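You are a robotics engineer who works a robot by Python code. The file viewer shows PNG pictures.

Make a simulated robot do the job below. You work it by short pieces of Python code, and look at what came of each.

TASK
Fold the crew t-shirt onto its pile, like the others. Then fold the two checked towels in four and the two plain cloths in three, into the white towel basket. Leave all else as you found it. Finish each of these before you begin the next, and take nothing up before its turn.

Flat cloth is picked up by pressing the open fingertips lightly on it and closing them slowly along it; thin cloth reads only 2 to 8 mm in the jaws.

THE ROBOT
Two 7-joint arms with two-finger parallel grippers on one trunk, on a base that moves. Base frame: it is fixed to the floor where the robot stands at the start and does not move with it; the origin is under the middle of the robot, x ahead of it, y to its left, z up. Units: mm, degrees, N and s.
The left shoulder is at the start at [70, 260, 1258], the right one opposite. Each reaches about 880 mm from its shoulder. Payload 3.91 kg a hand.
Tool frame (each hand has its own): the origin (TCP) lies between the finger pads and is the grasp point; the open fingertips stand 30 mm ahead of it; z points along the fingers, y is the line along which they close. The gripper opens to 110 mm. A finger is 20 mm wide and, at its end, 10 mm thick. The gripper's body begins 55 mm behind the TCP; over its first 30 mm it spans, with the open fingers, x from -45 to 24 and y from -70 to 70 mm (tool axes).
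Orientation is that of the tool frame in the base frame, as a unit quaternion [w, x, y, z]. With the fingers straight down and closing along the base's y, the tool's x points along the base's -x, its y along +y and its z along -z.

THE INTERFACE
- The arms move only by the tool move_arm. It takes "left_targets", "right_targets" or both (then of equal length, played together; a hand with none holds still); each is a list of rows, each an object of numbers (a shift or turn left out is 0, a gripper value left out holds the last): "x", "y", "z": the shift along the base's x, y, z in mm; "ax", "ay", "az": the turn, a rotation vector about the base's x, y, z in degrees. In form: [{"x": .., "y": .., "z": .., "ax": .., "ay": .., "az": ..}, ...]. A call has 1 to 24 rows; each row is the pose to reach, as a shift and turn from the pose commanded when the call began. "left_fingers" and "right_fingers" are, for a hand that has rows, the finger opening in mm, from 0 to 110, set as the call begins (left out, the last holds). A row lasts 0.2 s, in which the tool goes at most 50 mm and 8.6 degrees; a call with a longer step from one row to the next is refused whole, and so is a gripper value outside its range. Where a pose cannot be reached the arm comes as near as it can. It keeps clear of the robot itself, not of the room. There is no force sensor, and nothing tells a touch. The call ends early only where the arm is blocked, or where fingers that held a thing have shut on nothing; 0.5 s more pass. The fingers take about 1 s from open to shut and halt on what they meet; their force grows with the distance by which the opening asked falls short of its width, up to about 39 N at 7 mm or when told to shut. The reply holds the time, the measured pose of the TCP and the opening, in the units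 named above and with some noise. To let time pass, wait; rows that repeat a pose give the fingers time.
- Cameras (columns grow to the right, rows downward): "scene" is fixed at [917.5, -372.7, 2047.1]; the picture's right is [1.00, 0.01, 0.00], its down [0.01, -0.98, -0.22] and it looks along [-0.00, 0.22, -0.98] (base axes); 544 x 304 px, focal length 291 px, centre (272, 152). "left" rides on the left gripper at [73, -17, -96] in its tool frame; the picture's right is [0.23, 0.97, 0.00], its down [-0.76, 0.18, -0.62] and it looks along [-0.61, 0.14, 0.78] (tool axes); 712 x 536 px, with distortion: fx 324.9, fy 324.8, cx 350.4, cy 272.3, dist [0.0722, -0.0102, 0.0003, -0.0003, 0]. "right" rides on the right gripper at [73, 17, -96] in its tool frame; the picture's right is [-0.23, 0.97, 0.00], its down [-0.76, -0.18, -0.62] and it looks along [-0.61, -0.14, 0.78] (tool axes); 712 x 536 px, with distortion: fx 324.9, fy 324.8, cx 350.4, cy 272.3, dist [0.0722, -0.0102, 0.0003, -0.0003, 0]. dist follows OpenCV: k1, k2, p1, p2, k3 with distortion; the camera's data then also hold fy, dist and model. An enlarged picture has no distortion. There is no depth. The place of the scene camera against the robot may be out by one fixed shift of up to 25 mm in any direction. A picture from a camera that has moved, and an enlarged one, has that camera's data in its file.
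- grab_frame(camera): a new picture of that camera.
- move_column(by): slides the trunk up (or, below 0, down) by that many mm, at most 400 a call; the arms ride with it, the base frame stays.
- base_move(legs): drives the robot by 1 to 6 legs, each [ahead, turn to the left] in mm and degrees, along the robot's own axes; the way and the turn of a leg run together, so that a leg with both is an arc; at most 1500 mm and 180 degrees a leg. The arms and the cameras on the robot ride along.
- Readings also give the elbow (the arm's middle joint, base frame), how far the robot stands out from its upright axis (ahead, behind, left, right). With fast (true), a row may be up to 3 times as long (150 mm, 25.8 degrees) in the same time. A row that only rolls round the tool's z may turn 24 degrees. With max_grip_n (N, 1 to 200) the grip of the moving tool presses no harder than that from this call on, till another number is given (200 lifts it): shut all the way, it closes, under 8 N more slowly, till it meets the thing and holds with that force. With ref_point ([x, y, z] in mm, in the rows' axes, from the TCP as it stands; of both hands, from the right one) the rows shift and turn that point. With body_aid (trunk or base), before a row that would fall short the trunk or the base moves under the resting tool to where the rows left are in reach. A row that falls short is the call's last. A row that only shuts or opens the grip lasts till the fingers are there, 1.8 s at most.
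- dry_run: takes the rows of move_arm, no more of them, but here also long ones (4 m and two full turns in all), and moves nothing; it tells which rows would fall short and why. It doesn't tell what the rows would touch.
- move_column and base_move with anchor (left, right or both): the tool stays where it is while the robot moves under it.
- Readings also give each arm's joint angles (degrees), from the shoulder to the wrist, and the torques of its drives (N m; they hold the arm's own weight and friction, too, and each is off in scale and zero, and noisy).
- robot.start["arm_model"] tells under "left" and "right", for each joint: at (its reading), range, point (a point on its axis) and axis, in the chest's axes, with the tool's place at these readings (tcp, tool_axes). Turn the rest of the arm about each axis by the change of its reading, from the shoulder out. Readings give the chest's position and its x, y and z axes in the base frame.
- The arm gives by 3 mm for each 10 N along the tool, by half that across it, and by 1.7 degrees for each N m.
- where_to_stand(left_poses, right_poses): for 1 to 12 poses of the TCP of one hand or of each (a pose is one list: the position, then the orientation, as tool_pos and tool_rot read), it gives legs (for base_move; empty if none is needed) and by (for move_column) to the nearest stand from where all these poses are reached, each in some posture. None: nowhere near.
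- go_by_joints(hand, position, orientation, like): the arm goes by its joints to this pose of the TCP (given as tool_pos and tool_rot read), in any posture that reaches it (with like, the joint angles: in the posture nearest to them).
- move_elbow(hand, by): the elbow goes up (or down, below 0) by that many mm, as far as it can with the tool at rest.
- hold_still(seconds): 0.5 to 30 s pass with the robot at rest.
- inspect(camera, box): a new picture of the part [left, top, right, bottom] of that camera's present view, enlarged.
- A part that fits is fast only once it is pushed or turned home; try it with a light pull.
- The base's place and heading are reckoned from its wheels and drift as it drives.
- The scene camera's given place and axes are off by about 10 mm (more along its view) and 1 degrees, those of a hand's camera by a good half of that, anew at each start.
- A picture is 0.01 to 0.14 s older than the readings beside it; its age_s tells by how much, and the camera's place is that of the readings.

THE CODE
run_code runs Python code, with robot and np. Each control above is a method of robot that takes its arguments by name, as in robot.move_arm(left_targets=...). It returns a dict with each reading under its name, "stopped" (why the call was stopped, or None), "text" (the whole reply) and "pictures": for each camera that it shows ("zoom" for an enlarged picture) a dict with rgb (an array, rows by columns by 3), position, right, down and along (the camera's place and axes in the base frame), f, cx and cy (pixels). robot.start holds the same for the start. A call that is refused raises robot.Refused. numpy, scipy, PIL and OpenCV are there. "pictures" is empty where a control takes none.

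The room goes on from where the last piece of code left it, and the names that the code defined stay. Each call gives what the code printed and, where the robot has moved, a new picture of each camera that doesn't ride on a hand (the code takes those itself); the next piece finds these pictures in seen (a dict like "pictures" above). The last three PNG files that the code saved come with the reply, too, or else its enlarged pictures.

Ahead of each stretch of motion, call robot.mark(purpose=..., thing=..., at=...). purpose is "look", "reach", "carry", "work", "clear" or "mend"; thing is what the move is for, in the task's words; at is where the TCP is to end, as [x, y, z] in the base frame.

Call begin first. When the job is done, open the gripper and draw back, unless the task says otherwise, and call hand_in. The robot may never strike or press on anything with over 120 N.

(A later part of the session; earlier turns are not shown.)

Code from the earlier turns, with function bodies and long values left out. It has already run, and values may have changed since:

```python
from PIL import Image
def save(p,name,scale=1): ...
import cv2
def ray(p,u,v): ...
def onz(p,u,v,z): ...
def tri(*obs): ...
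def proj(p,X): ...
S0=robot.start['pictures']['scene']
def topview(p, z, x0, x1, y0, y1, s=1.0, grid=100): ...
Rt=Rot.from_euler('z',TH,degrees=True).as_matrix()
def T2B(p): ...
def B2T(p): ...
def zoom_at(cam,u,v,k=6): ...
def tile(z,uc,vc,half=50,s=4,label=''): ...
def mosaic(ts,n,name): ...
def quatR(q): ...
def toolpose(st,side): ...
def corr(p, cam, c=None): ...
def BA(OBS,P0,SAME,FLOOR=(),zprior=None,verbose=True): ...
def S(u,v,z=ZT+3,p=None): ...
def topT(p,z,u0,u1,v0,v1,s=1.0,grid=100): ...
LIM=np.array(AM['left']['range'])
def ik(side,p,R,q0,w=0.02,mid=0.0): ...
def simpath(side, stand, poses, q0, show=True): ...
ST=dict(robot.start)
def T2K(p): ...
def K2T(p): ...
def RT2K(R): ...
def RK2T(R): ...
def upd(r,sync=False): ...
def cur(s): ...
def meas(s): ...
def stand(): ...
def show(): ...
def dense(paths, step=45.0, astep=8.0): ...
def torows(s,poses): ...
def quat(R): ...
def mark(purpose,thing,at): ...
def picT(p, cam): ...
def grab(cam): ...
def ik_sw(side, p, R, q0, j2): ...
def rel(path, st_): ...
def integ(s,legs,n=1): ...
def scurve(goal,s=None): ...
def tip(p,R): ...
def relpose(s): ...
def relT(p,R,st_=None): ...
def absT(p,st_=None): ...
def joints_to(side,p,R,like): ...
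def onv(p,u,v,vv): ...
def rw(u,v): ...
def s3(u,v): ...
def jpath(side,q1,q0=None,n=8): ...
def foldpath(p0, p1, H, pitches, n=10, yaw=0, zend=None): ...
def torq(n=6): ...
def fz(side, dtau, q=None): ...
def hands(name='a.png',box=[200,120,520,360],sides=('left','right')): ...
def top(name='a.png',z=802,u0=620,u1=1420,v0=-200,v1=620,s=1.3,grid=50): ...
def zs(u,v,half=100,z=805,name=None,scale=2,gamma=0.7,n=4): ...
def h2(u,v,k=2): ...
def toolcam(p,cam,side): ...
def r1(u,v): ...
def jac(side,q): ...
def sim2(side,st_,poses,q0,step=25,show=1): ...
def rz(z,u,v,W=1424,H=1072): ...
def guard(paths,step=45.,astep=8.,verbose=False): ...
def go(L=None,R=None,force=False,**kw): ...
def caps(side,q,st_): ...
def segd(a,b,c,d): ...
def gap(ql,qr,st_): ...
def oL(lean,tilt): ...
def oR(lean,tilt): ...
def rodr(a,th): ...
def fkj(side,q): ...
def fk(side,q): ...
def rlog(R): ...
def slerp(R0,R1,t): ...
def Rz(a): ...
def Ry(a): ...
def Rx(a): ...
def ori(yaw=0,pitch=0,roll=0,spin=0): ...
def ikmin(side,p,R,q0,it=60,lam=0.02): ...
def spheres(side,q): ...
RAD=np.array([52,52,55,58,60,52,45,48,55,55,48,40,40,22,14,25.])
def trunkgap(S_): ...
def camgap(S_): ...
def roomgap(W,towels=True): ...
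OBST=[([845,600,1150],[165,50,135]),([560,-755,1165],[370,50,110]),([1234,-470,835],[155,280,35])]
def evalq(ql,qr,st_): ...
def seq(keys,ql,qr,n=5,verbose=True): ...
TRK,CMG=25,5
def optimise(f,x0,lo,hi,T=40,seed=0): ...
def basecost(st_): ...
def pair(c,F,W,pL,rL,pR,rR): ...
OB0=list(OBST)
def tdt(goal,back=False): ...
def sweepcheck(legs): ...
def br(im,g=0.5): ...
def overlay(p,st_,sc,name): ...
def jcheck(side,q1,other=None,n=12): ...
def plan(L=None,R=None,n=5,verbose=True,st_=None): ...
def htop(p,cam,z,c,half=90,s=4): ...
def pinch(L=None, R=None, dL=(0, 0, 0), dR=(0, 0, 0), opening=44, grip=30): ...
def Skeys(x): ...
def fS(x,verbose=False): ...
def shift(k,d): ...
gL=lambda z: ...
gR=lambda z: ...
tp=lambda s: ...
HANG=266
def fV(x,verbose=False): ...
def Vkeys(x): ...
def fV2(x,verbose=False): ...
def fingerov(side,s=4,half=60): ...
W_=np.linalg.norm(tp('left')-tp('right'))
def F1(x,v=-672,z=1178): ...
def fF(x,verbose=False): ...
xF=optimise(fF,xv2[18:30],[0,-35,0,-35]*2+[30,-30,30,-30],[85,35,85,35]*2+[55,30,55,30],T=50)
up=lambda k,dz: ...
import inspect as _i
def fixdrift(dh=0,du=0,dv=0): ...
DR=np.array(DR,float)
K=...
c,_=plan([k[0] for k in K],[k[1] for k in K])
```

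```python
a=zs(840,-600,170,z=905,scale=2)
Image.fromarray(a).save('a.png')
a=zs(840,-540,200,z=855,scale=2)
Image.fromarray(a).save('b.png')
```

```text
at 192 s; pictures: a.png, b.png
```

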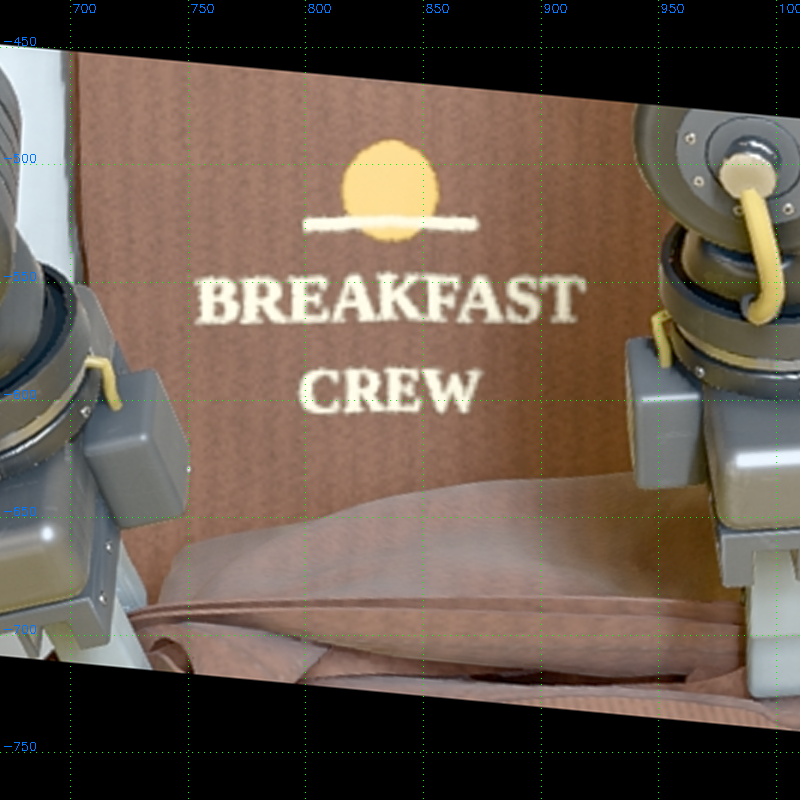

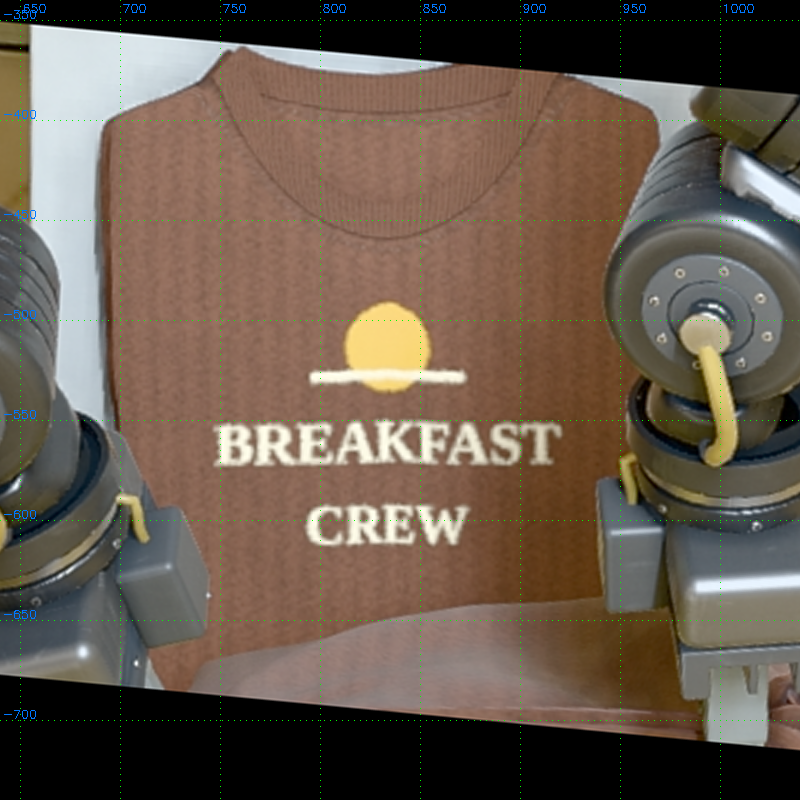

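```python
K=[pair((836,-688,1160),-91,W_,*xF[:4]),pair((829,-697,1122),-90,W_,*xF[:4]),pair((827,-660,1078),-90,W_,*((np.array(xF[:4])*2+np.array(xF[4:8]))/3)),pair((826,-580,998),-90,W_,*xF[4:8]),pair((826,-466,892),-90,W_,*xF[8:12])]
c,_=plan([k[0] for k in K],[k[1] for k in K]);print(c)
mark('carry','crew t-shirt',K[-1][0][0]/2+K[-1][1][0]/2)
go(L=[k[0] for k in K],R=[k[1] for k in K],step=22)
Image.fromarray(zs(840,-540,220,z=870,scale=2.2)).save('a.png')
hands('b.png',None)
```

```text
[ 532  -38  -59 1422] L [  87   24 -105   87  -19  -31   18] R [  46   13  -46  106  -31 -100    4] {'gap': 139, 'trunk': 82, 'cam': 3, 'room': 36, 'lim': 14, 'j4': 86} err 0 jump 0
[ 532  -38  -59 1422] L [  85   17 -106   77  -16  -24   14] R [ 46  18 -48 106 -30 -99   8] {'gap': 139, 'trunk': 84, 'cam': 4, 'room': 11, 'lim': 15, 'j4': 76} err 0 jump 2
[ 532  -38  -59 1422] L [  81   15 -107   72  -12  -25   13] R [ 47  23 -56 103 -30 -92  16] {'gap': 140, 'trunk': 90, 'cam': 8, 'room': 2, 'lim': 17, 'j4': 72} err 0 jump 2
[ 532  -38  -59 1422] L [  78   18 -110   78   -8  -28   11] R [ 40  18 -50 102 -29 -97  12] {'gap': 131, 'trunk': 90, 'cam': 11, 'room': 9, 'lim': 18, 'j4': 73} err 0 jump 1
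[ 532  -38  -59 1422] L [  72   24 -115   86    0  -33    6] R [  29    9  -44   98  -27 -103    7] {'gap': 119, 'trunk': 69, 'cam': 0, 'room': 53, 'lim': 11, 'j4': 79} err 0 jump 2
[ 532  -38  -59 1422] L [  59   29 -125   88   26  -33  -10] R [  43    5 -103   87  -24 -105   57] {'gap': 114, 'trunk': 60, 'cam': 8, 'room': 86, 'lim': 10, 'j4': 86} err 0 jump 13
95.85621642695975
Traceback (most recent call last):
  File "code106", line 4, in <module>
    go(L=[k[0] for k in K],R=[k[1] for k in K],step=22)
    ~~^^^^^^^^^^^^^^^^^^^^^^^^^^^^^^^^^^^^^^^^^^^^^^^^^
  File "code62", line 25, in go
    return _go2(L=L,R=R,**kw)
  File "code20", line 10, in go
    if 'fall short' in r['text']: raise RuntimeError('dry run: '+r['text'])
                                  ^^^^^^^^^^^^^^^^^^^^^^^^^^^^^^^^^^^^^^^^^
RuntimeError: dry run: right hand would fall short: row 13, 14 (row 13: the arm would meet the robot's body; short by 7.0 mm and 1.0 degrees; another posture of the arm reaches the last pose; with body_aid the robot looks for a place from which the rows are in reach)
at 192 s; pictures: scene
```

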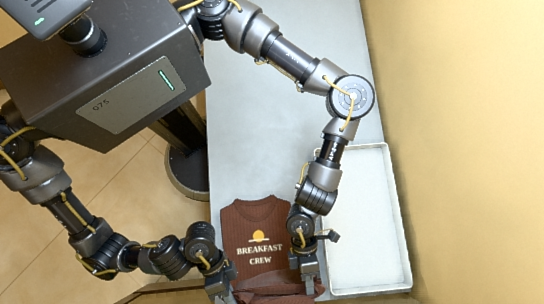

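```python
print(CMG,TRK)
CEN=[(836,-688,1160),(829,-697,1122),(827,-660,1078),(826,-580,998),(826,-520,940),(826,-460,888)]
def mk(x):
    x=np.array(x).reshape(-1,4)
    a=[x[0],x[0],(2*x[0]+x[1])/3,x[1],x[2],x[3]]
    return [pair(c,-90,W_,*p) for c,p in zip(CEN,a)]
OBST=[o for o in OB0 if o[0][1]>-700]
CMG0=CMG;CMG=14
def f(x):
    K=mk(x);c,_=plan([k[0] for k in K],[k[1] for k in K],n=3,verbose=False)
    x=np.array(x).reshape(-1,4)
    return c+0.05*np.abs(x[:,[1,3]]).sum()+0.03*np.abs(np.diff(x,axis=0)).sum()+0.2*max(0,50-x[3,0])+0.2*max(0,50-x[3,2])
x0=[60,0,55,12,54,0,34,2,55,0,45,2,55,0,55,5]
xx=optimise(f,x0,[40,-20,20,-25]*4,[70,20,70,25]*4,T=50)
print(np.round(xx).reshape(-1,4))
K=mk(xx);plan([k[0] for k in K],[k[1] for k in K])
go(L=[k[0] for k in K],R=[k[1] for k in K],step=22,dry=True)
```

```text
5 25
evals 3012 cost 28.0
[[57.  0. 70. 18.]
 [57.  0. 53.  1.]
 [57.  0. 52.  0.]
 [57. -0. 52.  0.]]
[ 532  -38  -59 1422] L [  87   24 -105   87  -19  -31   18] R [  46   13  -46  106  -31 -100    4] {'gap': 139, 'trunk': 82, 'cam': 3, 'room': 77, 'lim': 14, 'j4': 86} err 0 jump 0
[ 532  -38  -59 1422] L [  86   17 -105   76  -21  -24   17] R [ 69  28 -89 108 -34 -93  44] {'gap': 144, 'trunk': 90, 'cam': 8, 'room': 61, 'lim': 17, 'j4': 76} err 0 jump 10
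[ 532  -38  -59 1422] L [  83   14 -106   71  -16  -23   15] R [  75   26 -103  104  -33  -89   56] {'gap': 159, 'trunk': 88, 'cam': 38, 'room': 61, 'lim': 23, 'j4': 71} err 0 jump 3
[ 532  -38  -59 1422] L [  79   17 -109   77  -10  -28   12] R [ 60  24 -89 103 -33 -96  46] {'gap': 144, 'trunk': 90, 'cam': 33, 'room': 63, 'lim': 19, 'j4': 72} err 0 jump 3
[ 532  -38  -59 1422] L [  71   24 -116   86    5  -34    3] R [  43   14  -75   96  -28 -106   34] {'gap': 99, 'trunk': 79, 'cam': 14, 'room': 104, 'lim': 8, 'j4': 79} err 0 jump 4
[ 532  -38  -59 1422] L [  64   27 -122   88   18  -34   -5] R [  41   10  -85   91  -26 -107   44] {'gap': 98, 'trunk': 70, 'cam': 15, 'room': 121, 'lim': 8, 'j4': 87} err 0 jump 2
[ 532  -38  -59 1422] L [  57   29 -126   88   30  -33  -12] R [  39    4  -95   84  -24 -106   52] {'gap': 98, 'trunk': 56, 'cam': 22, 'room': 81, 'lim': 8, 'j4': 84} err 0 jump 2
left q min [  57.   14. -126.   71.  -21.  -34.  -12.] max [  87.   29. -105.   88.   30.  -23.   18.] end [  57.   29. -126.   88.   30.  -33.  -12.] elbow [1034. -249. 1222.] [1077. -115. 1396.]
right q min [  38.    4. -103.   84.  -35. -107.   15.] max [ 75.  28. -57. 108. -25. -89.  56.] end [  38.    4.  -95.   84.  -25. -106.   52.] elbow [ 388. -594. 1123.] [ 471. -431. 1321.]
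22 rows; every row is in reach
at 192 s; pictures: scene
```

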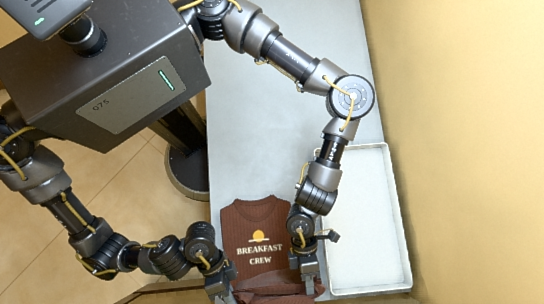

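```python
OBST=list(OB0);CMG=8
mark('carry','crew t-shirt',K[-1][0][0]/2+K[-1][1][0]/2)
go(L=[k[0] for k in K],R=[k[1] for k in K],step=22)
Image.fromarray(zs(840,-540,220,z=870,scale=2.2)).save('a.png')
hands('b.png',None)
```

```text
l pos [ 928.8 -435.6  904.4] err [-0.6 -0.7 -0.1] z-axis [  0 -84 -55] w 8.3 q [  55   30 -122   88   29  -32  -15] elbow [1073 -105 1214]
r pos [ 721.5 -436.8  906.4] err [-1.  -0.4 -0.1] z-axis [  1 -79 -61] w 6.9 q [  39    4  -96   84  -23 -106   52] elbow [ 470 -432 1125]
stand [ 531.8  -38.3  -58.7 1422.3] t 196.9
at 197 s; pictures: scene, a.png, b.png
```

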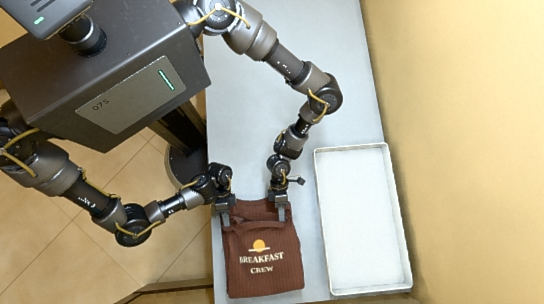

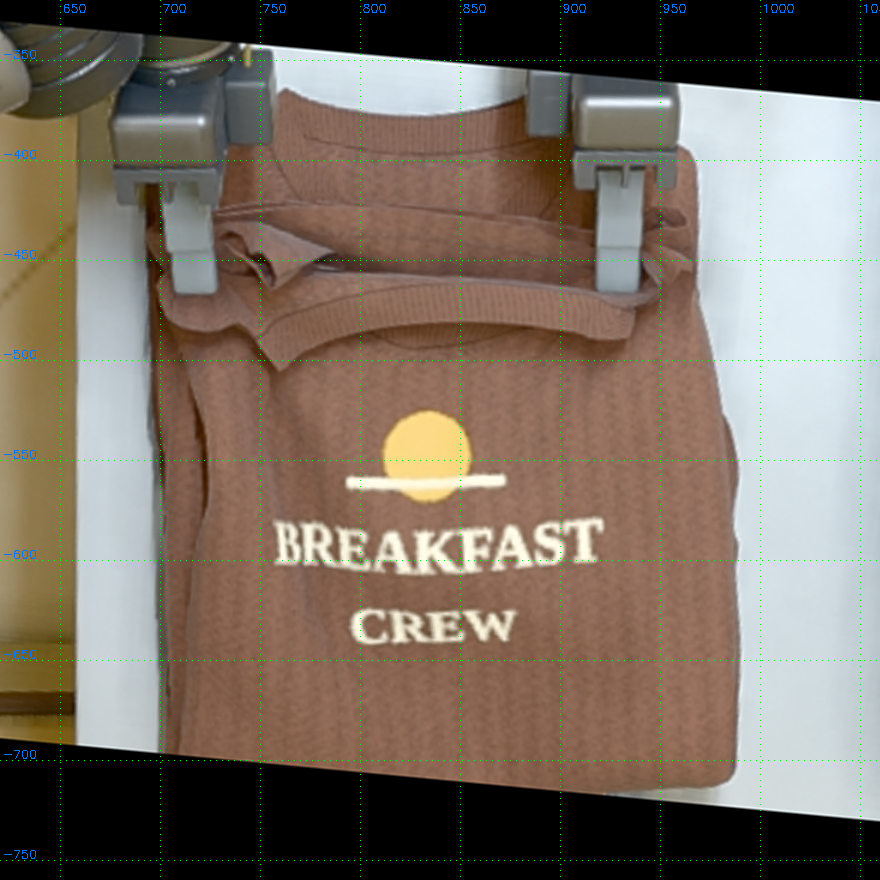

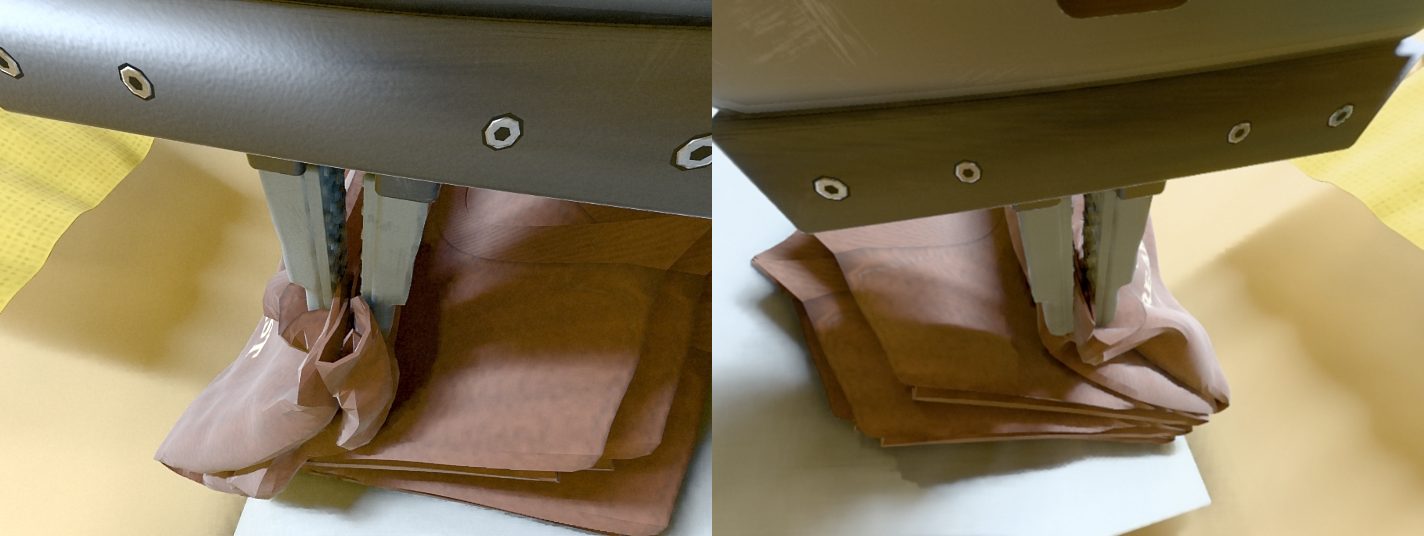

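```python
a=[57,0,52,0]
K=[pair((819,-450,882),-90,W_,*a)]
K2=[pair((819,-450,882),-90,W_,*a),pair((819,-412,902),-90,W_,55,0,50,0),pair((822,-410,950),-90,W_,45,0,35,0)]
plan([k[0] for k in K+K2],[k[1] for k in K+K2])
go(L=[k[0] for k in K+K2],R=[k[1] for k in K+K2],step=25,dry=True)
```

```text
[ 532  -38  -59 1422] L [  55   30 -122   87   29  -32  -14] R [  39    4  -95   84  -23 -106   51] {'gap': 98, 'trunk': 57, 'cam': 27, 'room': 80, 'lim': 8, 'j4': 84} err 0 jump 0
[ 532  -38  -59 1422] L [  54   30 -123   88   31  -32  -16] R [  38    4  -97   84  -22 -107   52] {'gap': 97, 'trunk': 56, 'cam': 27, 'room': 80, 'lim': 8, 'j4': 84} err 0 jump 0
[ 532  -38  -59 1422] L [  54   30 -123   88   31  -32  -16] R [  38    4  -97   84  -22 -107   52] {'gap': 97, 'trunk': 56, 'cam': 27, 'room': 81, 'lim': 8, 'j4': 84} err 0 jump 0
[ 532  -38  -59 1422] L [  55   36 -124   98   33  -36  -20] R [  35    3  -94   90  -22 -113   50] {'gap': 97, 'trunk': 54, 'cam': 19, 'room': 84, 'lim': 2, 'j4': 85} err 0 jump 2
[ 532  -38  -59 1422] L [  67   38 -121  109    5  -44   -2] R [  26    5  -71  103  -20 -115   27] {'gap': 98, 'trunk': 56, 'cam': 0, 'room': 107, 'lim': 0, 'j4': 93} err 0 jump 6
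left q min [  54.   30. -125.   88.    5.  -44.  -20.] max [  67.   38. -121.  109.   33.  -32.   -3.] end [  67.   38. -121.  109.    5.  -44.   -3.] elbow [1071. -100. 1207.] [1120.  -77. 1286.]
right q min [  26.    3.  -97.   84.  -22. -115.   27.] max [  38.    6.  -71.  103.  -20. -107.   52.] end [  26.    5.  -71.  103.  -20. -115.   27.] elbow [ 432. -428. 1086.] [ 469. -387. 1121.]
GUARD ['right at a joint limit']
7 rows; every row is in reach
at 197 s; pictures: scene
```

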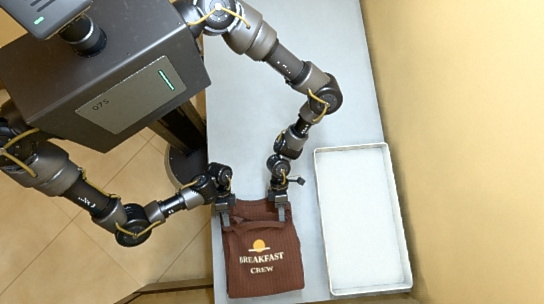

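```python
def mk(x):
    return [pair((819,-450,882),-90,W_,*a),pair((819,-416,900),-90,W_,*x[:4]),pair((824,-418,935),-90,W_-10,*x[4:8])]
def f(x):
    K=mk(x);c,_=plan([k[0] for k in K],[k[1] for k in K],n=3,verbose=False)
    return c+0.1*np.abs(x[:4]-np.array(a)).sum()+0.05*np.abs(x[4:]-[25,0,25,0]).sum()
xx=optimise(f,[55,0,45,0,35,0,20,0],[35,-20,30,-25,0,-25,0,-25],[70,20,70,25,60,25,60,25],T=15)
print(np.round(xx));K=mk(xx)
plan([k[0] for k in K],[k[1] for k in K])
go(L=[k[0] for k in K],R=[k[1] for k in K],step=25,dry=True)
```

```text
evals 1833 cost 2.6
[57. -0. 48.  8. 42. -1. 28.  7.]
[ 532  -38  -59 1422] L [  55   30 -122   87   29  -32  -14] R [  39    4  -95   84  -23 -106   51] {'gap': 98, 'trunk': 57, 'cam': 27, 'room': 80, 'lim': 8, 'j4': 84} err 0 jump 0
[ 532  -38  -59 1422] L [  54   30 -123   88   31  -32  -16] R [  38    4  -97   84  -22 -107   52] {'gap': 97, 'trunk': 56, 'cam': 27, 'room': 80, 'lim': 8, 'j4': 84} err 0 jump 0
[ 532  -38  -59 1422] L [  54   35 -125   96   35  -34  -21] R [  39    7  -99   96  -23 -107   55] {'gap': 104, 'trunk': 58, 'cam': 27, 'room': 84, 'lim': 7, 'j4': 86} err 0 jump 2
[ 532  -38  -59 1422] L [  67   36 -120  106   -1  -42    3] R [  22    8  -64  105  -20 -104   22] {'gap': 121, 'trunk': 66, 'cam': 8, 'room': 103, 'lim': 9, 'j4': 98} err 0 jump 8
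left q min [  54.   30. -125.   88.   -1.  -42.  -21.] max [  67.   36. -120.  106.   36.  -32.    3.] end [  67.   36. -120.  106.   -1.  -42.    3.] elbow [1071. -107. 1207.] [1113.  -77. 1284.]
right q min [  22.    4.  -99.   84.  -23. -107.   22.] max [  39.   10.  -64.  105.  -20. -104.   55.] end [  22.    8.  -64.  105.  -20. -104.   22.] elbow [ 404. -440. 1078.] [ 469. -382. 1123.]
6 rows; every row is in reach
at 197 s; pictures: scene
```

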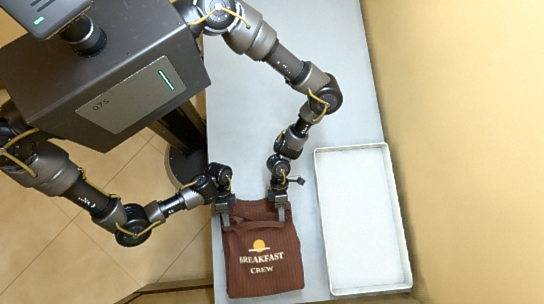

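```python
mark('carry','crew t-shirt',K[0][0][0]/2+K[0][1][0]/2)
go(L=[K[0][0]],R=[K[0][1]],step=15,quiet=True)
mark('clear','crew t-shirt',K[-1][0][0]/2+K[-1][1][0]/2)
go(L=[k[0] for k in [K[0]]+K],R=[k[1] for k in [K[0]]+K],step=15,lf=24,rf=24)
Image.fromarray(zs(840,-540,220,z=875,scale=2.2)).save('a.png')
hands('b.png',None)
```

```text
l pos [ 922.5 -398.   956.8] err [-0.1 -0.1 -0.4] z-axis [ -1 -67 -74] w 24.4 q [  64   38 -116  106   -2  -43    0] elbow [1113  -96 1273]
r pos [ 721.8 -404.4  961.7] err [-0.3 -0.5  0.4] z-axis [ 12 -47 -87] w 24.2 q [  23    8  -64  105  -20 -104   22] elbow [ 403 -381 1078]
stand [ 531.8  -38.2  -58.7 1422.2] t 205.3
at 205 s; pictures: scene, a.png, b.png
```

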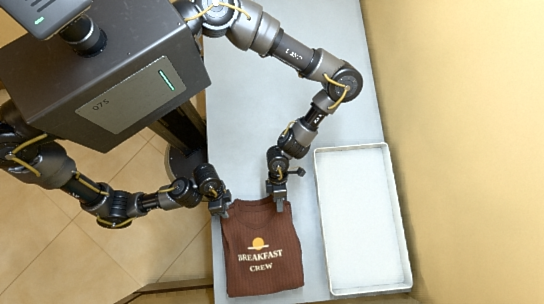

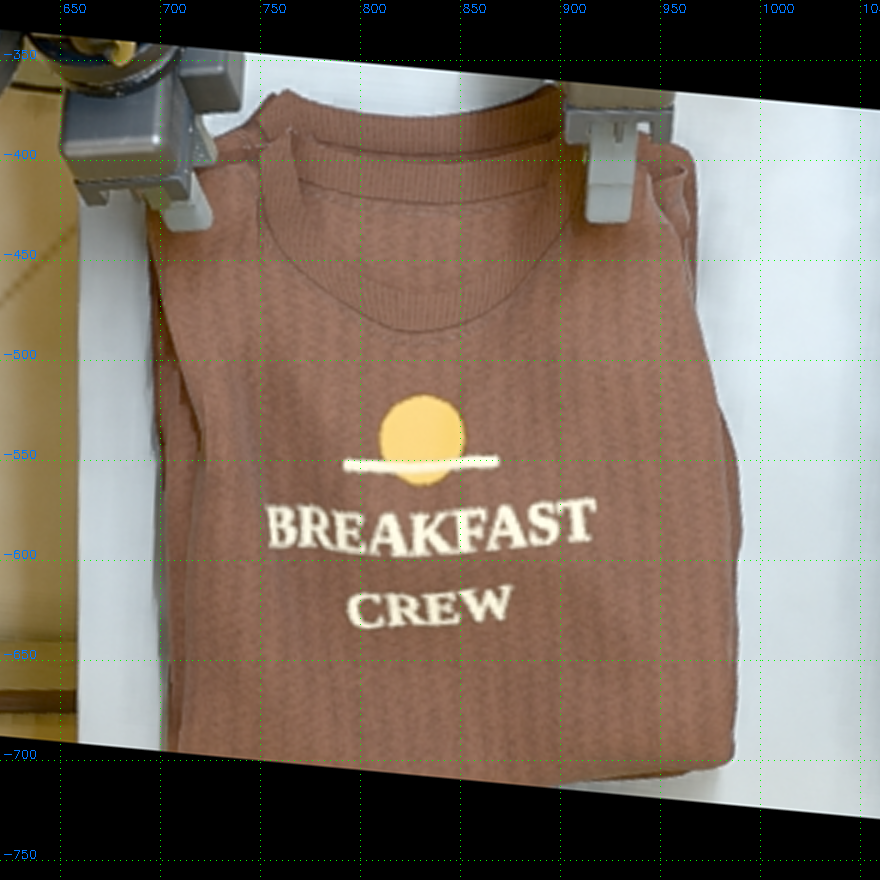

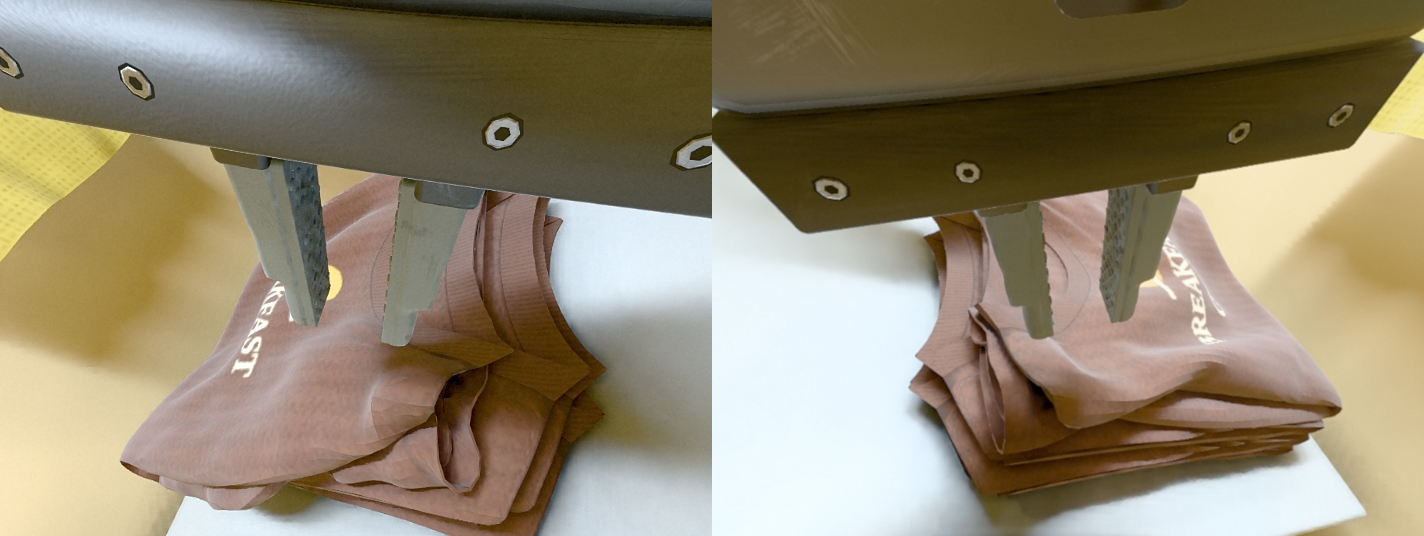

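```python
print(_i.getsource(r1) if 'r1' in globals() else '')
def zh(cam,box,name=None,g=0.7):
    # box given in the rotated (upright) picture
    b=[712-box[2],536-box[3],712-box[0],536-box[1]]
    p=robot.inspect(camera=cam,box=b)['pictures']['zoom']
    im=(255*(np.rot90(p['rgb'],2)/255.)**g).astype('uint8')
    if name: Image.fromarray(im).save(name)
    return im
a=zh('left',[100,230,420,536]);b=zh('left',[320,260,640,536]);c=zh('right',[190,250,450,510]);d=zh('right',[400,250,660,510])
print(a.shape,b.shape,c.shape)
Image.fromarray(np.hstack([cv2.resize(x,(700,int(700*0.9))) for x in (a,b)])).save('a.png')
Image.fromarray(np.hstack([cv2.resize(x,(700,700)) for x in (c,d)])).save('b.png')
```

```text
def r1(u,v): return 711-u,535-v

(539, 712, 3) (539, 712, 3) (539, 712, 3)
at 205 s; pictures: a.png, b.png
```

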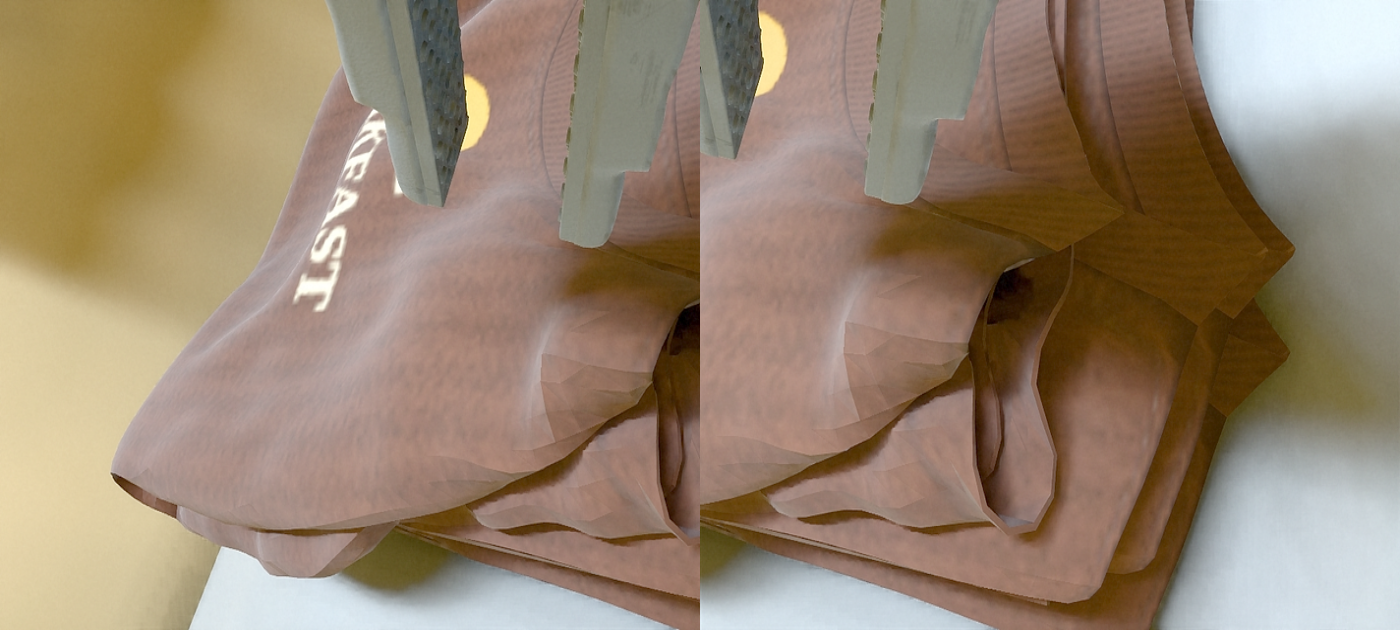

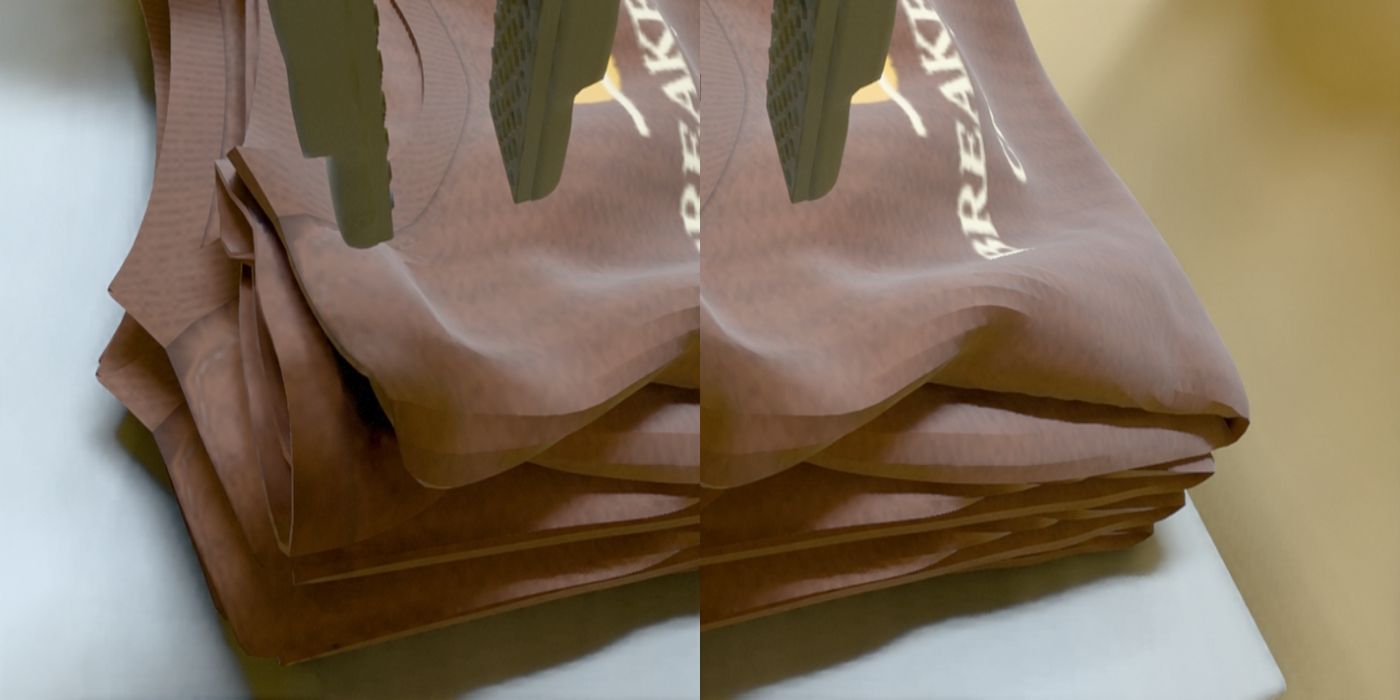

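```python
pl=picT(grab('left'),'left');pr=picT(grab('right'),'right');St=picT(S0,'scene')
def rayS(u,v,z): # a point read off a scene top view made at height z
    return proj(St,[u,v,z])[0]
def triH(p,uv,u,v,z):
    return tri([(p,r1(*uv)),(St,rayS(u,v,z))])
try:
    print(triH(pr,(269,305),765,-384,875))
    print(triH(pl,(513,351),903,-388,875))
    print(triH(pl,(121,461),987,-702,875))
    print(triH(pl,(331,283),831,-540,875))
    print(triH(pl,(247,375),917,-578,875))
    print(triH(pr,(488,343),755,-585,875))
except Exception as e: print(e)
```

```text
not enough values to unpack (expected 3, got 2)
at 205 s; pictures: none, as the robot has not moved
```

```python
def triH(p,uv,u,v,z):
    X,e=tri((p,*r1(*uv)),(St,*rayS(u,v,z)));return np.round(X),np.round(e,1)
print('near peak',triH(pr,(269,305),765,-384,875))
print('far peak',triH(pl,(513,351),903,-388,875))
print('far fold corner',triH(pl,(121,461),987,-702,875))
print('sun',triH(pl,(331,283),831,-540,875))
print('T',triH(pl,(247,375),917,-578,875))
print('B',triH(pr,(488,343),755,-585,875))
print('pile peak',triH(pr,(205,355),763,-365,875))
```

```text
near peak (array([ 765., -388.,  886.]), array([3.3, 3.3]))
far peak (array([ 904., -387.,  856.]), array([0.5, 0.5]))
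far fold corner (array([ 984., -696.,  903.]), array([0.2, 0.2]))
sun (array([ 829., -539.,  872.]), array([2.5, 2.5]))
T (array([ 917., -576.,  890.]), array([0.2, 0.2]))
B (array([ 759., -583.,  873.]), array([4.8, 4.8]))
pile peak (array([ 759., -364.,  842.]), array([1.7, 1.7]))
at 205 s; pictures: none, as the robot has not moved
```

```python
def mk(x):
    return [pair((840,-540,935),-90,190,*x[:4]),pair((843,-612,915),-90,196,*x[4:8]),pair((843,-612,863),-90,196,*x[4:8])]
def f(x):
    K=mk(x);c,_=plan([k[0] for k in K],[k[1] for k in K],n=3,verbose=False)
    return c+0.05*np.abs(x[:4]-[20,0,15,0]).sum()+0.6*(abs(x[4])+abs(x[6]))+0.05*(abs(x[5])+abs(x[7]))
xx=optimise(f,[20,0,15,0,5,0,5,0],[0,-30,0,-30,0,-30,0,-30],[50,30,50,30,40,30,40,30],T=20)
print(np.round(xx));K=mk(xx)
plan([k[0] for k in K],[k[1] for k in K])
go(L=[k[0] for k in K],R=[k[1] for k in K],step=35,dry=True)
```

```text
evals 2104 cost 18.6
[30. -0. 21.  8. 28.  2.  1.  4.]
[ 532  -38  -59 1422] L [  65   37 -116  106   -3  -42    0] R [  22    8  -64  105  -20 -104   22] {'gap': 121, 'trunk': 67, 'cam': 8, 'room': 142, 'lim': 11, 'j4': 105} err 0 jump 0
[ 532  -38  -59 1422] L [  73   18 -109   76  -34  -22   18] R [ 21   3 -35  93 -22 -93  -4] {'gap': 114, 'trunk': 59, 'cam': 7, 'room': 141, 'lim': 13, 'j4': 76} err 0 jump 8
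[ 532  -38  -59 1422] L [  71    3 -110   47  -36  -10   14] R [ 32  -9  -4  65 -26 -95 -25] {'gap': 113, 'trunk': 36, 'cam': 8, 'room': 35, 'lim': 14, 'j4': 46} err 0 jump 8
[ 532  -38  -59 1422] L [  64   -3 -112   30  -30   -3    9] R [ 33  -6  -8  55 -23 -84 -25] {'gap': 118, 'trunk': 39, 'cam': 11, 'room': 40, 'lim': 15, 'j4': 29} err 0 jump 4
left q min [  64.   -3. -113.   30.  -36.  -39.    9.] max [  72.   33. -109.  101.  -14.   -3.   18.] end [  64.   -3. -112.   30.  -30.   -3.    9.] elbow [ 921. -274. 1248.] [1103. -127. 1302.]
right q min [  21.   -9.  -57.   55.  -26. -100.  -26.] max [ 33.   8.  -4. 103. -20. -84.  15.] end [ 33.  -6.  -8.  55. -23. -84. -25.] elbow [ 402. -405. 1075.] [ 512. -361. 1123.]
9 rows; every row is in reach
at 205 s; pictures: scene
```

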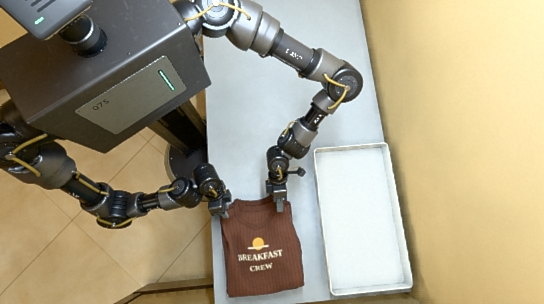

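```python
def P2(pl_,pr_,a): return tip(pl_,ori(-90,a[0],a[1],-90)),tip(pr_,ori(-90,a[2],a[3],90))
a=[38,0,22,6]
K=[P2((935,-540,935),(742,-510,935),a),P2((942,-612,915),(745,-565,912),a),P2((942,-612,868),(745,-565,866),a)]
K2=[P2((942,-600,930),(745,-553,930),a)]
plan([k[0] for k in K+K2],[k[1] for k in K+K2])
mark('work','crew t-shirt',K[-1][0][0]/2+K[-1][1][0]/2)
go(L=[k[0] for k in K],R=[k[1] for k in K],step=30,lf=14,rf=14)
hands('a.png',None)
mark('clear','crew t-shirt',K2[-1][0][0]/2+K2[-1][1][0]/2)
go(L=[k[0] for k in K2],R=[k[1] for k in K2],step=35)
hands('b.png',None)
Image.fromarray(zs(840,-540,220,z=875,scale=2.2)).save('c.png')
```

```text
[ 532  -38  -59 1422] L [  65   37 -116  106   -3  -42    0] R [  22    8  -64  105  -20 -104   22] {'gap': 121, 'trunk': 67, 'cam': 8, 'room': 142, 'lim': 11, 'j4': 105} err 0 jump 0
[ 532  -38  -59 1422] L [  70   22 -110   81  -22  -28   13] R [ 21   4 -41  96 -20 -97   1] {'gap': 109, 'trunk': 59, 'cam': 6, 'room': 143, 'lim': 12, 'j4': 81} err 0 jump 5
[ 532  -38  -59 1422] L [  68   10 -109   57  -22  -16   10] R [ 25   5 -38  86 -21 -88  -2] {'gap': 109, 'trunk': 60, 'cam': 8, 'room': 106, 'lim': 19, 'j4': 56} err 0 jump 5
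[ 532  -38  -59 1422] L [  63    6 -111   45  -17  -10    7] R [ 26   6 -45  78 -18 -80   1] {'gap': 111, 'trunk': 62, 'cam': 19, 'room': 82, 'lim': 28, 'j4': 44} err 0 jump 2
[ 532  -38  -59 1422] L [  69   14 -108   64  -23  -19   11] R [ 24   4 -37  90 -22 -92  -2] {'gap': 111, 'trunk': 60, 'cam': 11, 'room': 93, 'lim': 22, 'j4': 49} err 0 jump 4
l pos [ 941.3 -593.9  900.8] err [-0.7 -0.3  9.2] z-axis [  1 -63 -78] w 13.1 q [  63    7 -111   46  -17  -11    7] elbow [ 974 -241 1242]
r pos [ 741.3 -553.1  900.7] err [-0.6  0.8  7. ] z-axis [ 11 -38 -92] w 13.1 q [ 26   6 -45  78 -18 -80   1] elbow [ 425 -403 1094]
stand [ 531.8  -38.2  -58.7 1423. ] t 207.8
l pos [ 941.1 -581.3  954.3] err [-0.9  0.3  0.7] z-axis [  0 -62 -79] w 14.3 q [  69   14 -107   64  -23  -20   10] elbow [1023 -227 1280]
r pos [ 741.2 -541.4  957.7] err [-0.6  0.4  0. ] z-axis [ 10 -37 -92] w 14.0 q [ 24   4 -37  90 -22 -93  -2] elbow [ 431 -385 1085]
stand [ 531.8  -38.3  -58.7 1422.3] t 209.7
at 210 s; pictures: scene, a.png, b.png, c.png
```

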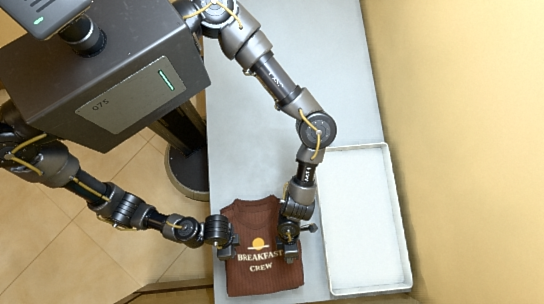

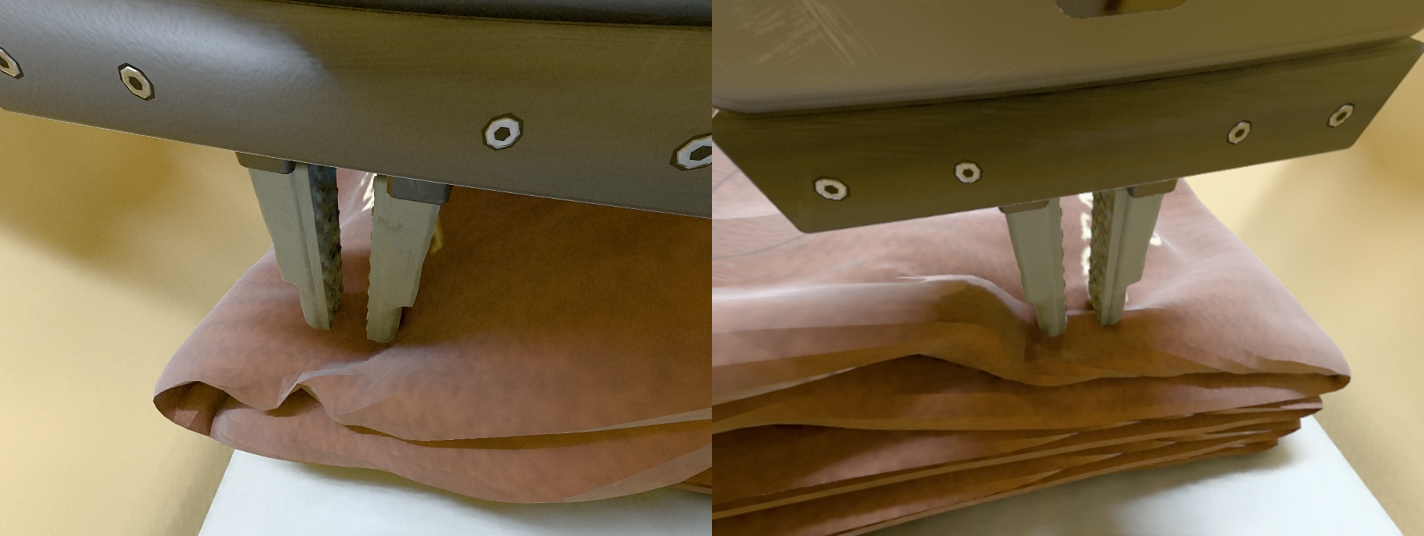

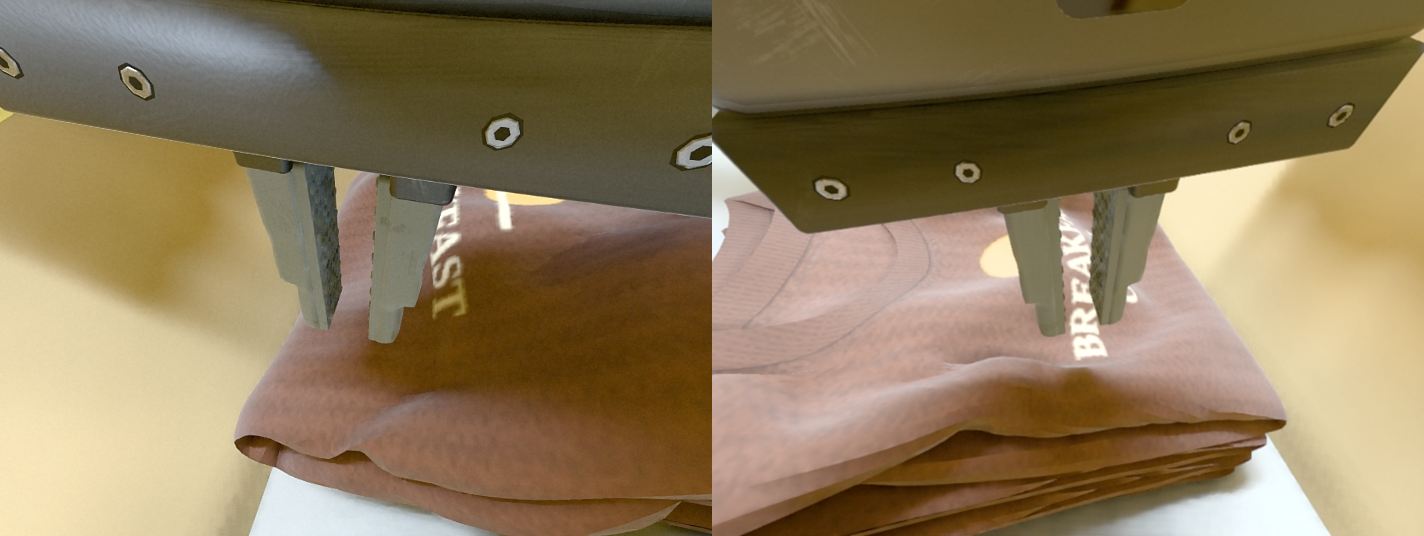

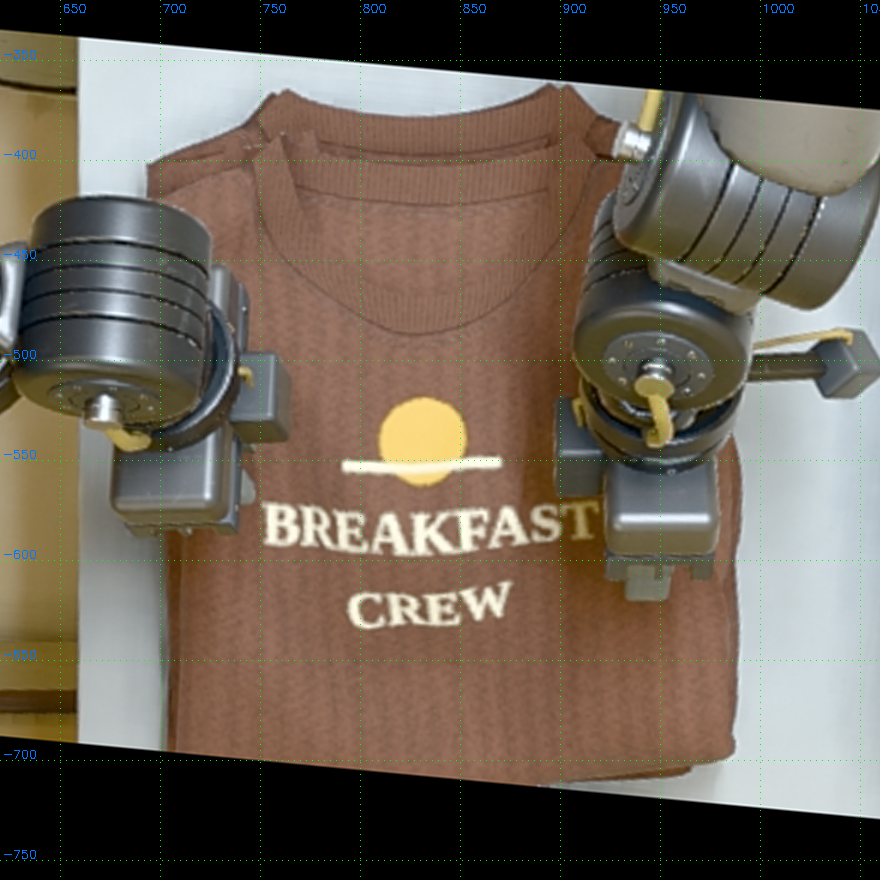

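```python
print(RAD,LIM)
top('a.png',z=870,u0=1000,u1=1450,v0=-780,v1=-150,s=1.5)
St=picT(S0,'scene');print(proj(St,[[690,555,1020],[1000,555,1020],[845,555,1270],[845,300,800],[845,600,800]]))
```

```text
[52. 52. 55. 58. 60. 52. 45. 48. 55. 55. 48. 40. 40. 22. 14. 25.] [[ -66.  170.]
 [ -23.  147.]
 [-147.  147.]
 [   2.  144.]
 [ -84.   84.]
 [-115.  115.]
 [-172.  172.]]
[[200.4 -29.7]
 [276.1 -34.9]
 [230.5 -96.8]
 [246.9  53.3]
 [242.4  -2.1]]
at 210 s; pictures: a.png
```

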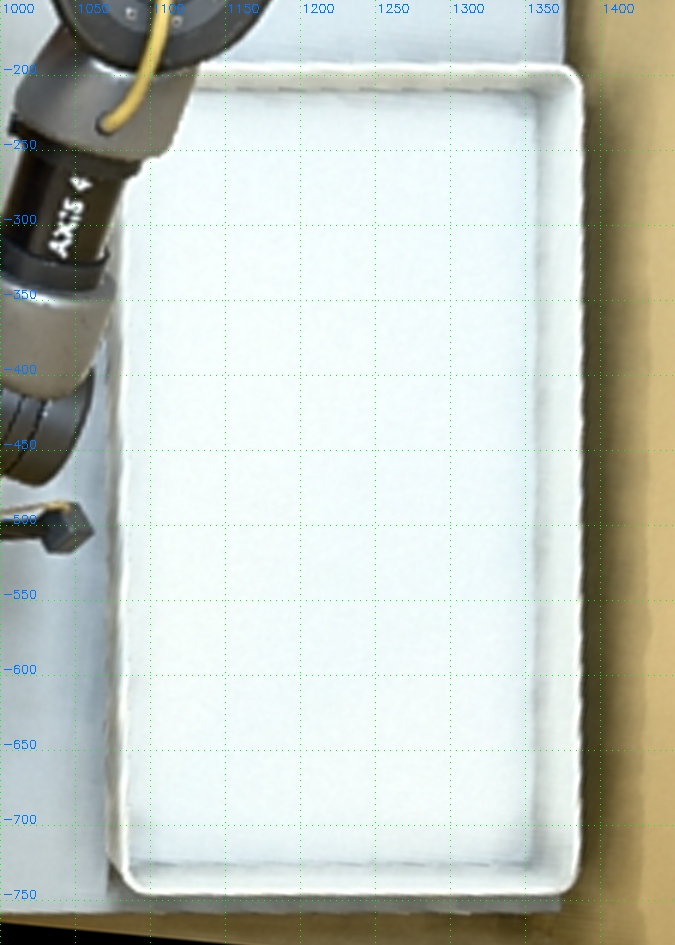

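```python
def sideR(side,F,phi,al,be,cam):
    f=Rz(F)@[1,0,0];n=Rz(F)@[0,1,0];inw=-n if side=='left' else n;up=np.array([0,0,1.])
    ph,a,b=np.radians([phi,al,be])
    c=np.cos(ph)*up+np.sin(ph)*f;m=np.cos(ph)*f-np.sin(ph)*up
    d0=np.cos(a)*inw+np.sin(a)*m
    d=np.cos(b)*d0+np.sin(b)*c
    x=cam*(np.cos(b)*c-np.sin(b)*d0)
    return np.stack([x,np.cross(d,x),d],1)
def spair(c,F,W,pl,pr,cam):
    n=Rz(F)@[0,1,0];c=np.array(c,float)
    return tip(c+n*W/2,sideR('left',F,*pl,cam[0])),tip(c-n*W/2,sideR('right',F,*pr,cam[1]))
qL0=np.array(ST['left_joint angles']);qR0=np.array(ST['right_joint angles'])
OBST=[OB0[1],OB0[2]]
rng=np.random.default_rng(1)
def postures(side,p,R,st_,n=14):
    out=[]
    for k in range(n):
        q0=np.array([40,30,-60,80,0,-40,0.])+rng.normal(size=7)*[40,25,60,20,40,50,90]
        q,e,ea=ik(side,*relT(p,R,st_),q0)
        if e<2 and ea<1: out.append(q)
    return out
for st_ in [(505,0,90,1300),(532,0,60,1300),(532,60,60,1400)]:
  for cam in (1,-1):
    L,R_=spair((845,555,1040),90,260,(0,45,0),(0,45,0),(cam,cam))
    for s,P in (('left',L),('right',R_)):
        qs=postures(s,*P,np.array(st_,float),8)
        print(st_,cam,s,len(qs))
        for q in qs[:3]: print('    ',np.round(q).astype(int),'elbow',np.round(absT(fk(s,q)[2][3],np.array(st_,float))).astype(int))
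p,R,pts=fk('left',qL0);print([np.round(np.linalg.norm(pts[i+1]-pts[i])) for i in range(6)],np.linalg.norm(p-pts[6]),np.linalg.norm(p-pts[5]),pts[0],pts[1])
```

```text
(505, 0, 90, 1300) 1 left 8
     [  51    2  -98   90   39  -32 -137] elbow [ 264  363 1059]
     [  64   -1 -117   88   50  -39 -124] elbow [ 281  402 1120]
     [  51    2  -98   90   39  -32 -137] elbow [ 265  363 1060]
(505, 0, 90, 1300) 1 right 5
     [  68   72 -127   76   62   35  -84] elbow [1117  194 1229]
     [  66   72 -123   76   60   36  -85] elbow [1118  190 1227]
     [  22   74  -56   82   25   45 -104] elbow [1123  133 1189]
(505, 0, 90, 1300) -1 left 6
     [ 12 -16 -37  92  -5 -22  -3] elbow [368 170 955]
     [ 36   0 -75  91  24 -25  26] elbow [275 296 997]
     [ 23  -6 -56  92  10 -22  12] elbow [311 230 963]
(505, 0, 90, 1300) -1 right 4
     [  66   72 -124   76   60   36   95] elbow [1118  191 1227]
     [ 36  75 -77  81  36  43  82] elbow [1124  148 1203]
     [ 11  44  24  73 -73  29  22] elbow [1038  149 1048]
(532, 0, 60, 1300) 1 left 8
     [  86   13 -133  119  -67 -114   14] elbow [ 470  545 1254]
     [  92    8 -144  120  -51 -112   11] elbow [ 502  534 1288]
     [ -4 -22   9 120 -27 -29 171] elbow [463 126 946]
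(532, 0, 60, 1300) 1 right 8
     [  68   29 -105   54   31   48  -91] elbow [1087  127 1164]
     [  67  -12   73   40   61 -114   16] elbow [ 921  259 1160]
     [  71   22 -127   40   61   41  -65] elbow [1064  158 1164]
(532, 0, 60, 1300) -1 left 8
     [  87   13 -135  119  -65 -113 -166] elbow [ 475  544 1260]
     [  0   8 -26 121  12 -28   2] elbow [322 237 924]
     [  6  17 -38 121  25 -29   5] elbow [295 288 936]
(532, 0, 60, 1300) -1 right 8
     [ 58  18 -33  32 -70  37   7] elbow [1043  160 1131]
     [  71   25 -120   47   51   44  105] elbow [1075  146 1168]
     [ 62  16 -31  21 -77  36  -2] elbow [1036  180 1150]
(532, 60, 60, 1400) 1 left 7
     [  11   23  -69  108   54  -15 -169] elbow [ 273  380 1050]
     [   7   22  -63  109   48  -14 -171] elbow [ 271  359 1043]
     [  28   26  -97  106   76  -22 -163] elbow [ 306  460 1085]
(532, 60, 60, 1400) 1 right 8
     [  54   31  -92   53   19   55 -110] elbow [1077  142 1200]
     [ 58  16 -54  14 -72  61 171] elbow [1024  229 1217]
     [ 57  16 -53  14 -72  60 171] elbow [1025  227 1216]
(532, 60, 60, 1400) -1 left 5
     [-14  -3 -17 111   1  -8  -7] elbow [ 337  182 1027]
     [  34   25 -106  105   83  -25   19] elbow [ 324  480 1098]
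     [ 27  26 -96 106  75 -22  17] elbow [ 304  456 1083]
(532, 60, 60, 1400) -1 right 6
     [ 49  31 -70  53 -16  55  44] elbow [1071  134 1187]
     [ 51  32 -77  54  -5  56  52] elbow [1075  134 1192]
     [ 54  32 -91  53  18  55  69] elbow [1077  141 1200]
[np.float64(72.0), np.float64(114.0), np.float64(267.0), np.float64(234.0), np.float64(78.0), np.float64(55.0)] 135.00007407405374 190.00012588262635 [ 69.7 187.7   0.1] [ 69.7 260.1   0.1]
at 210 s; pictures: none, as the robot has not moved
```

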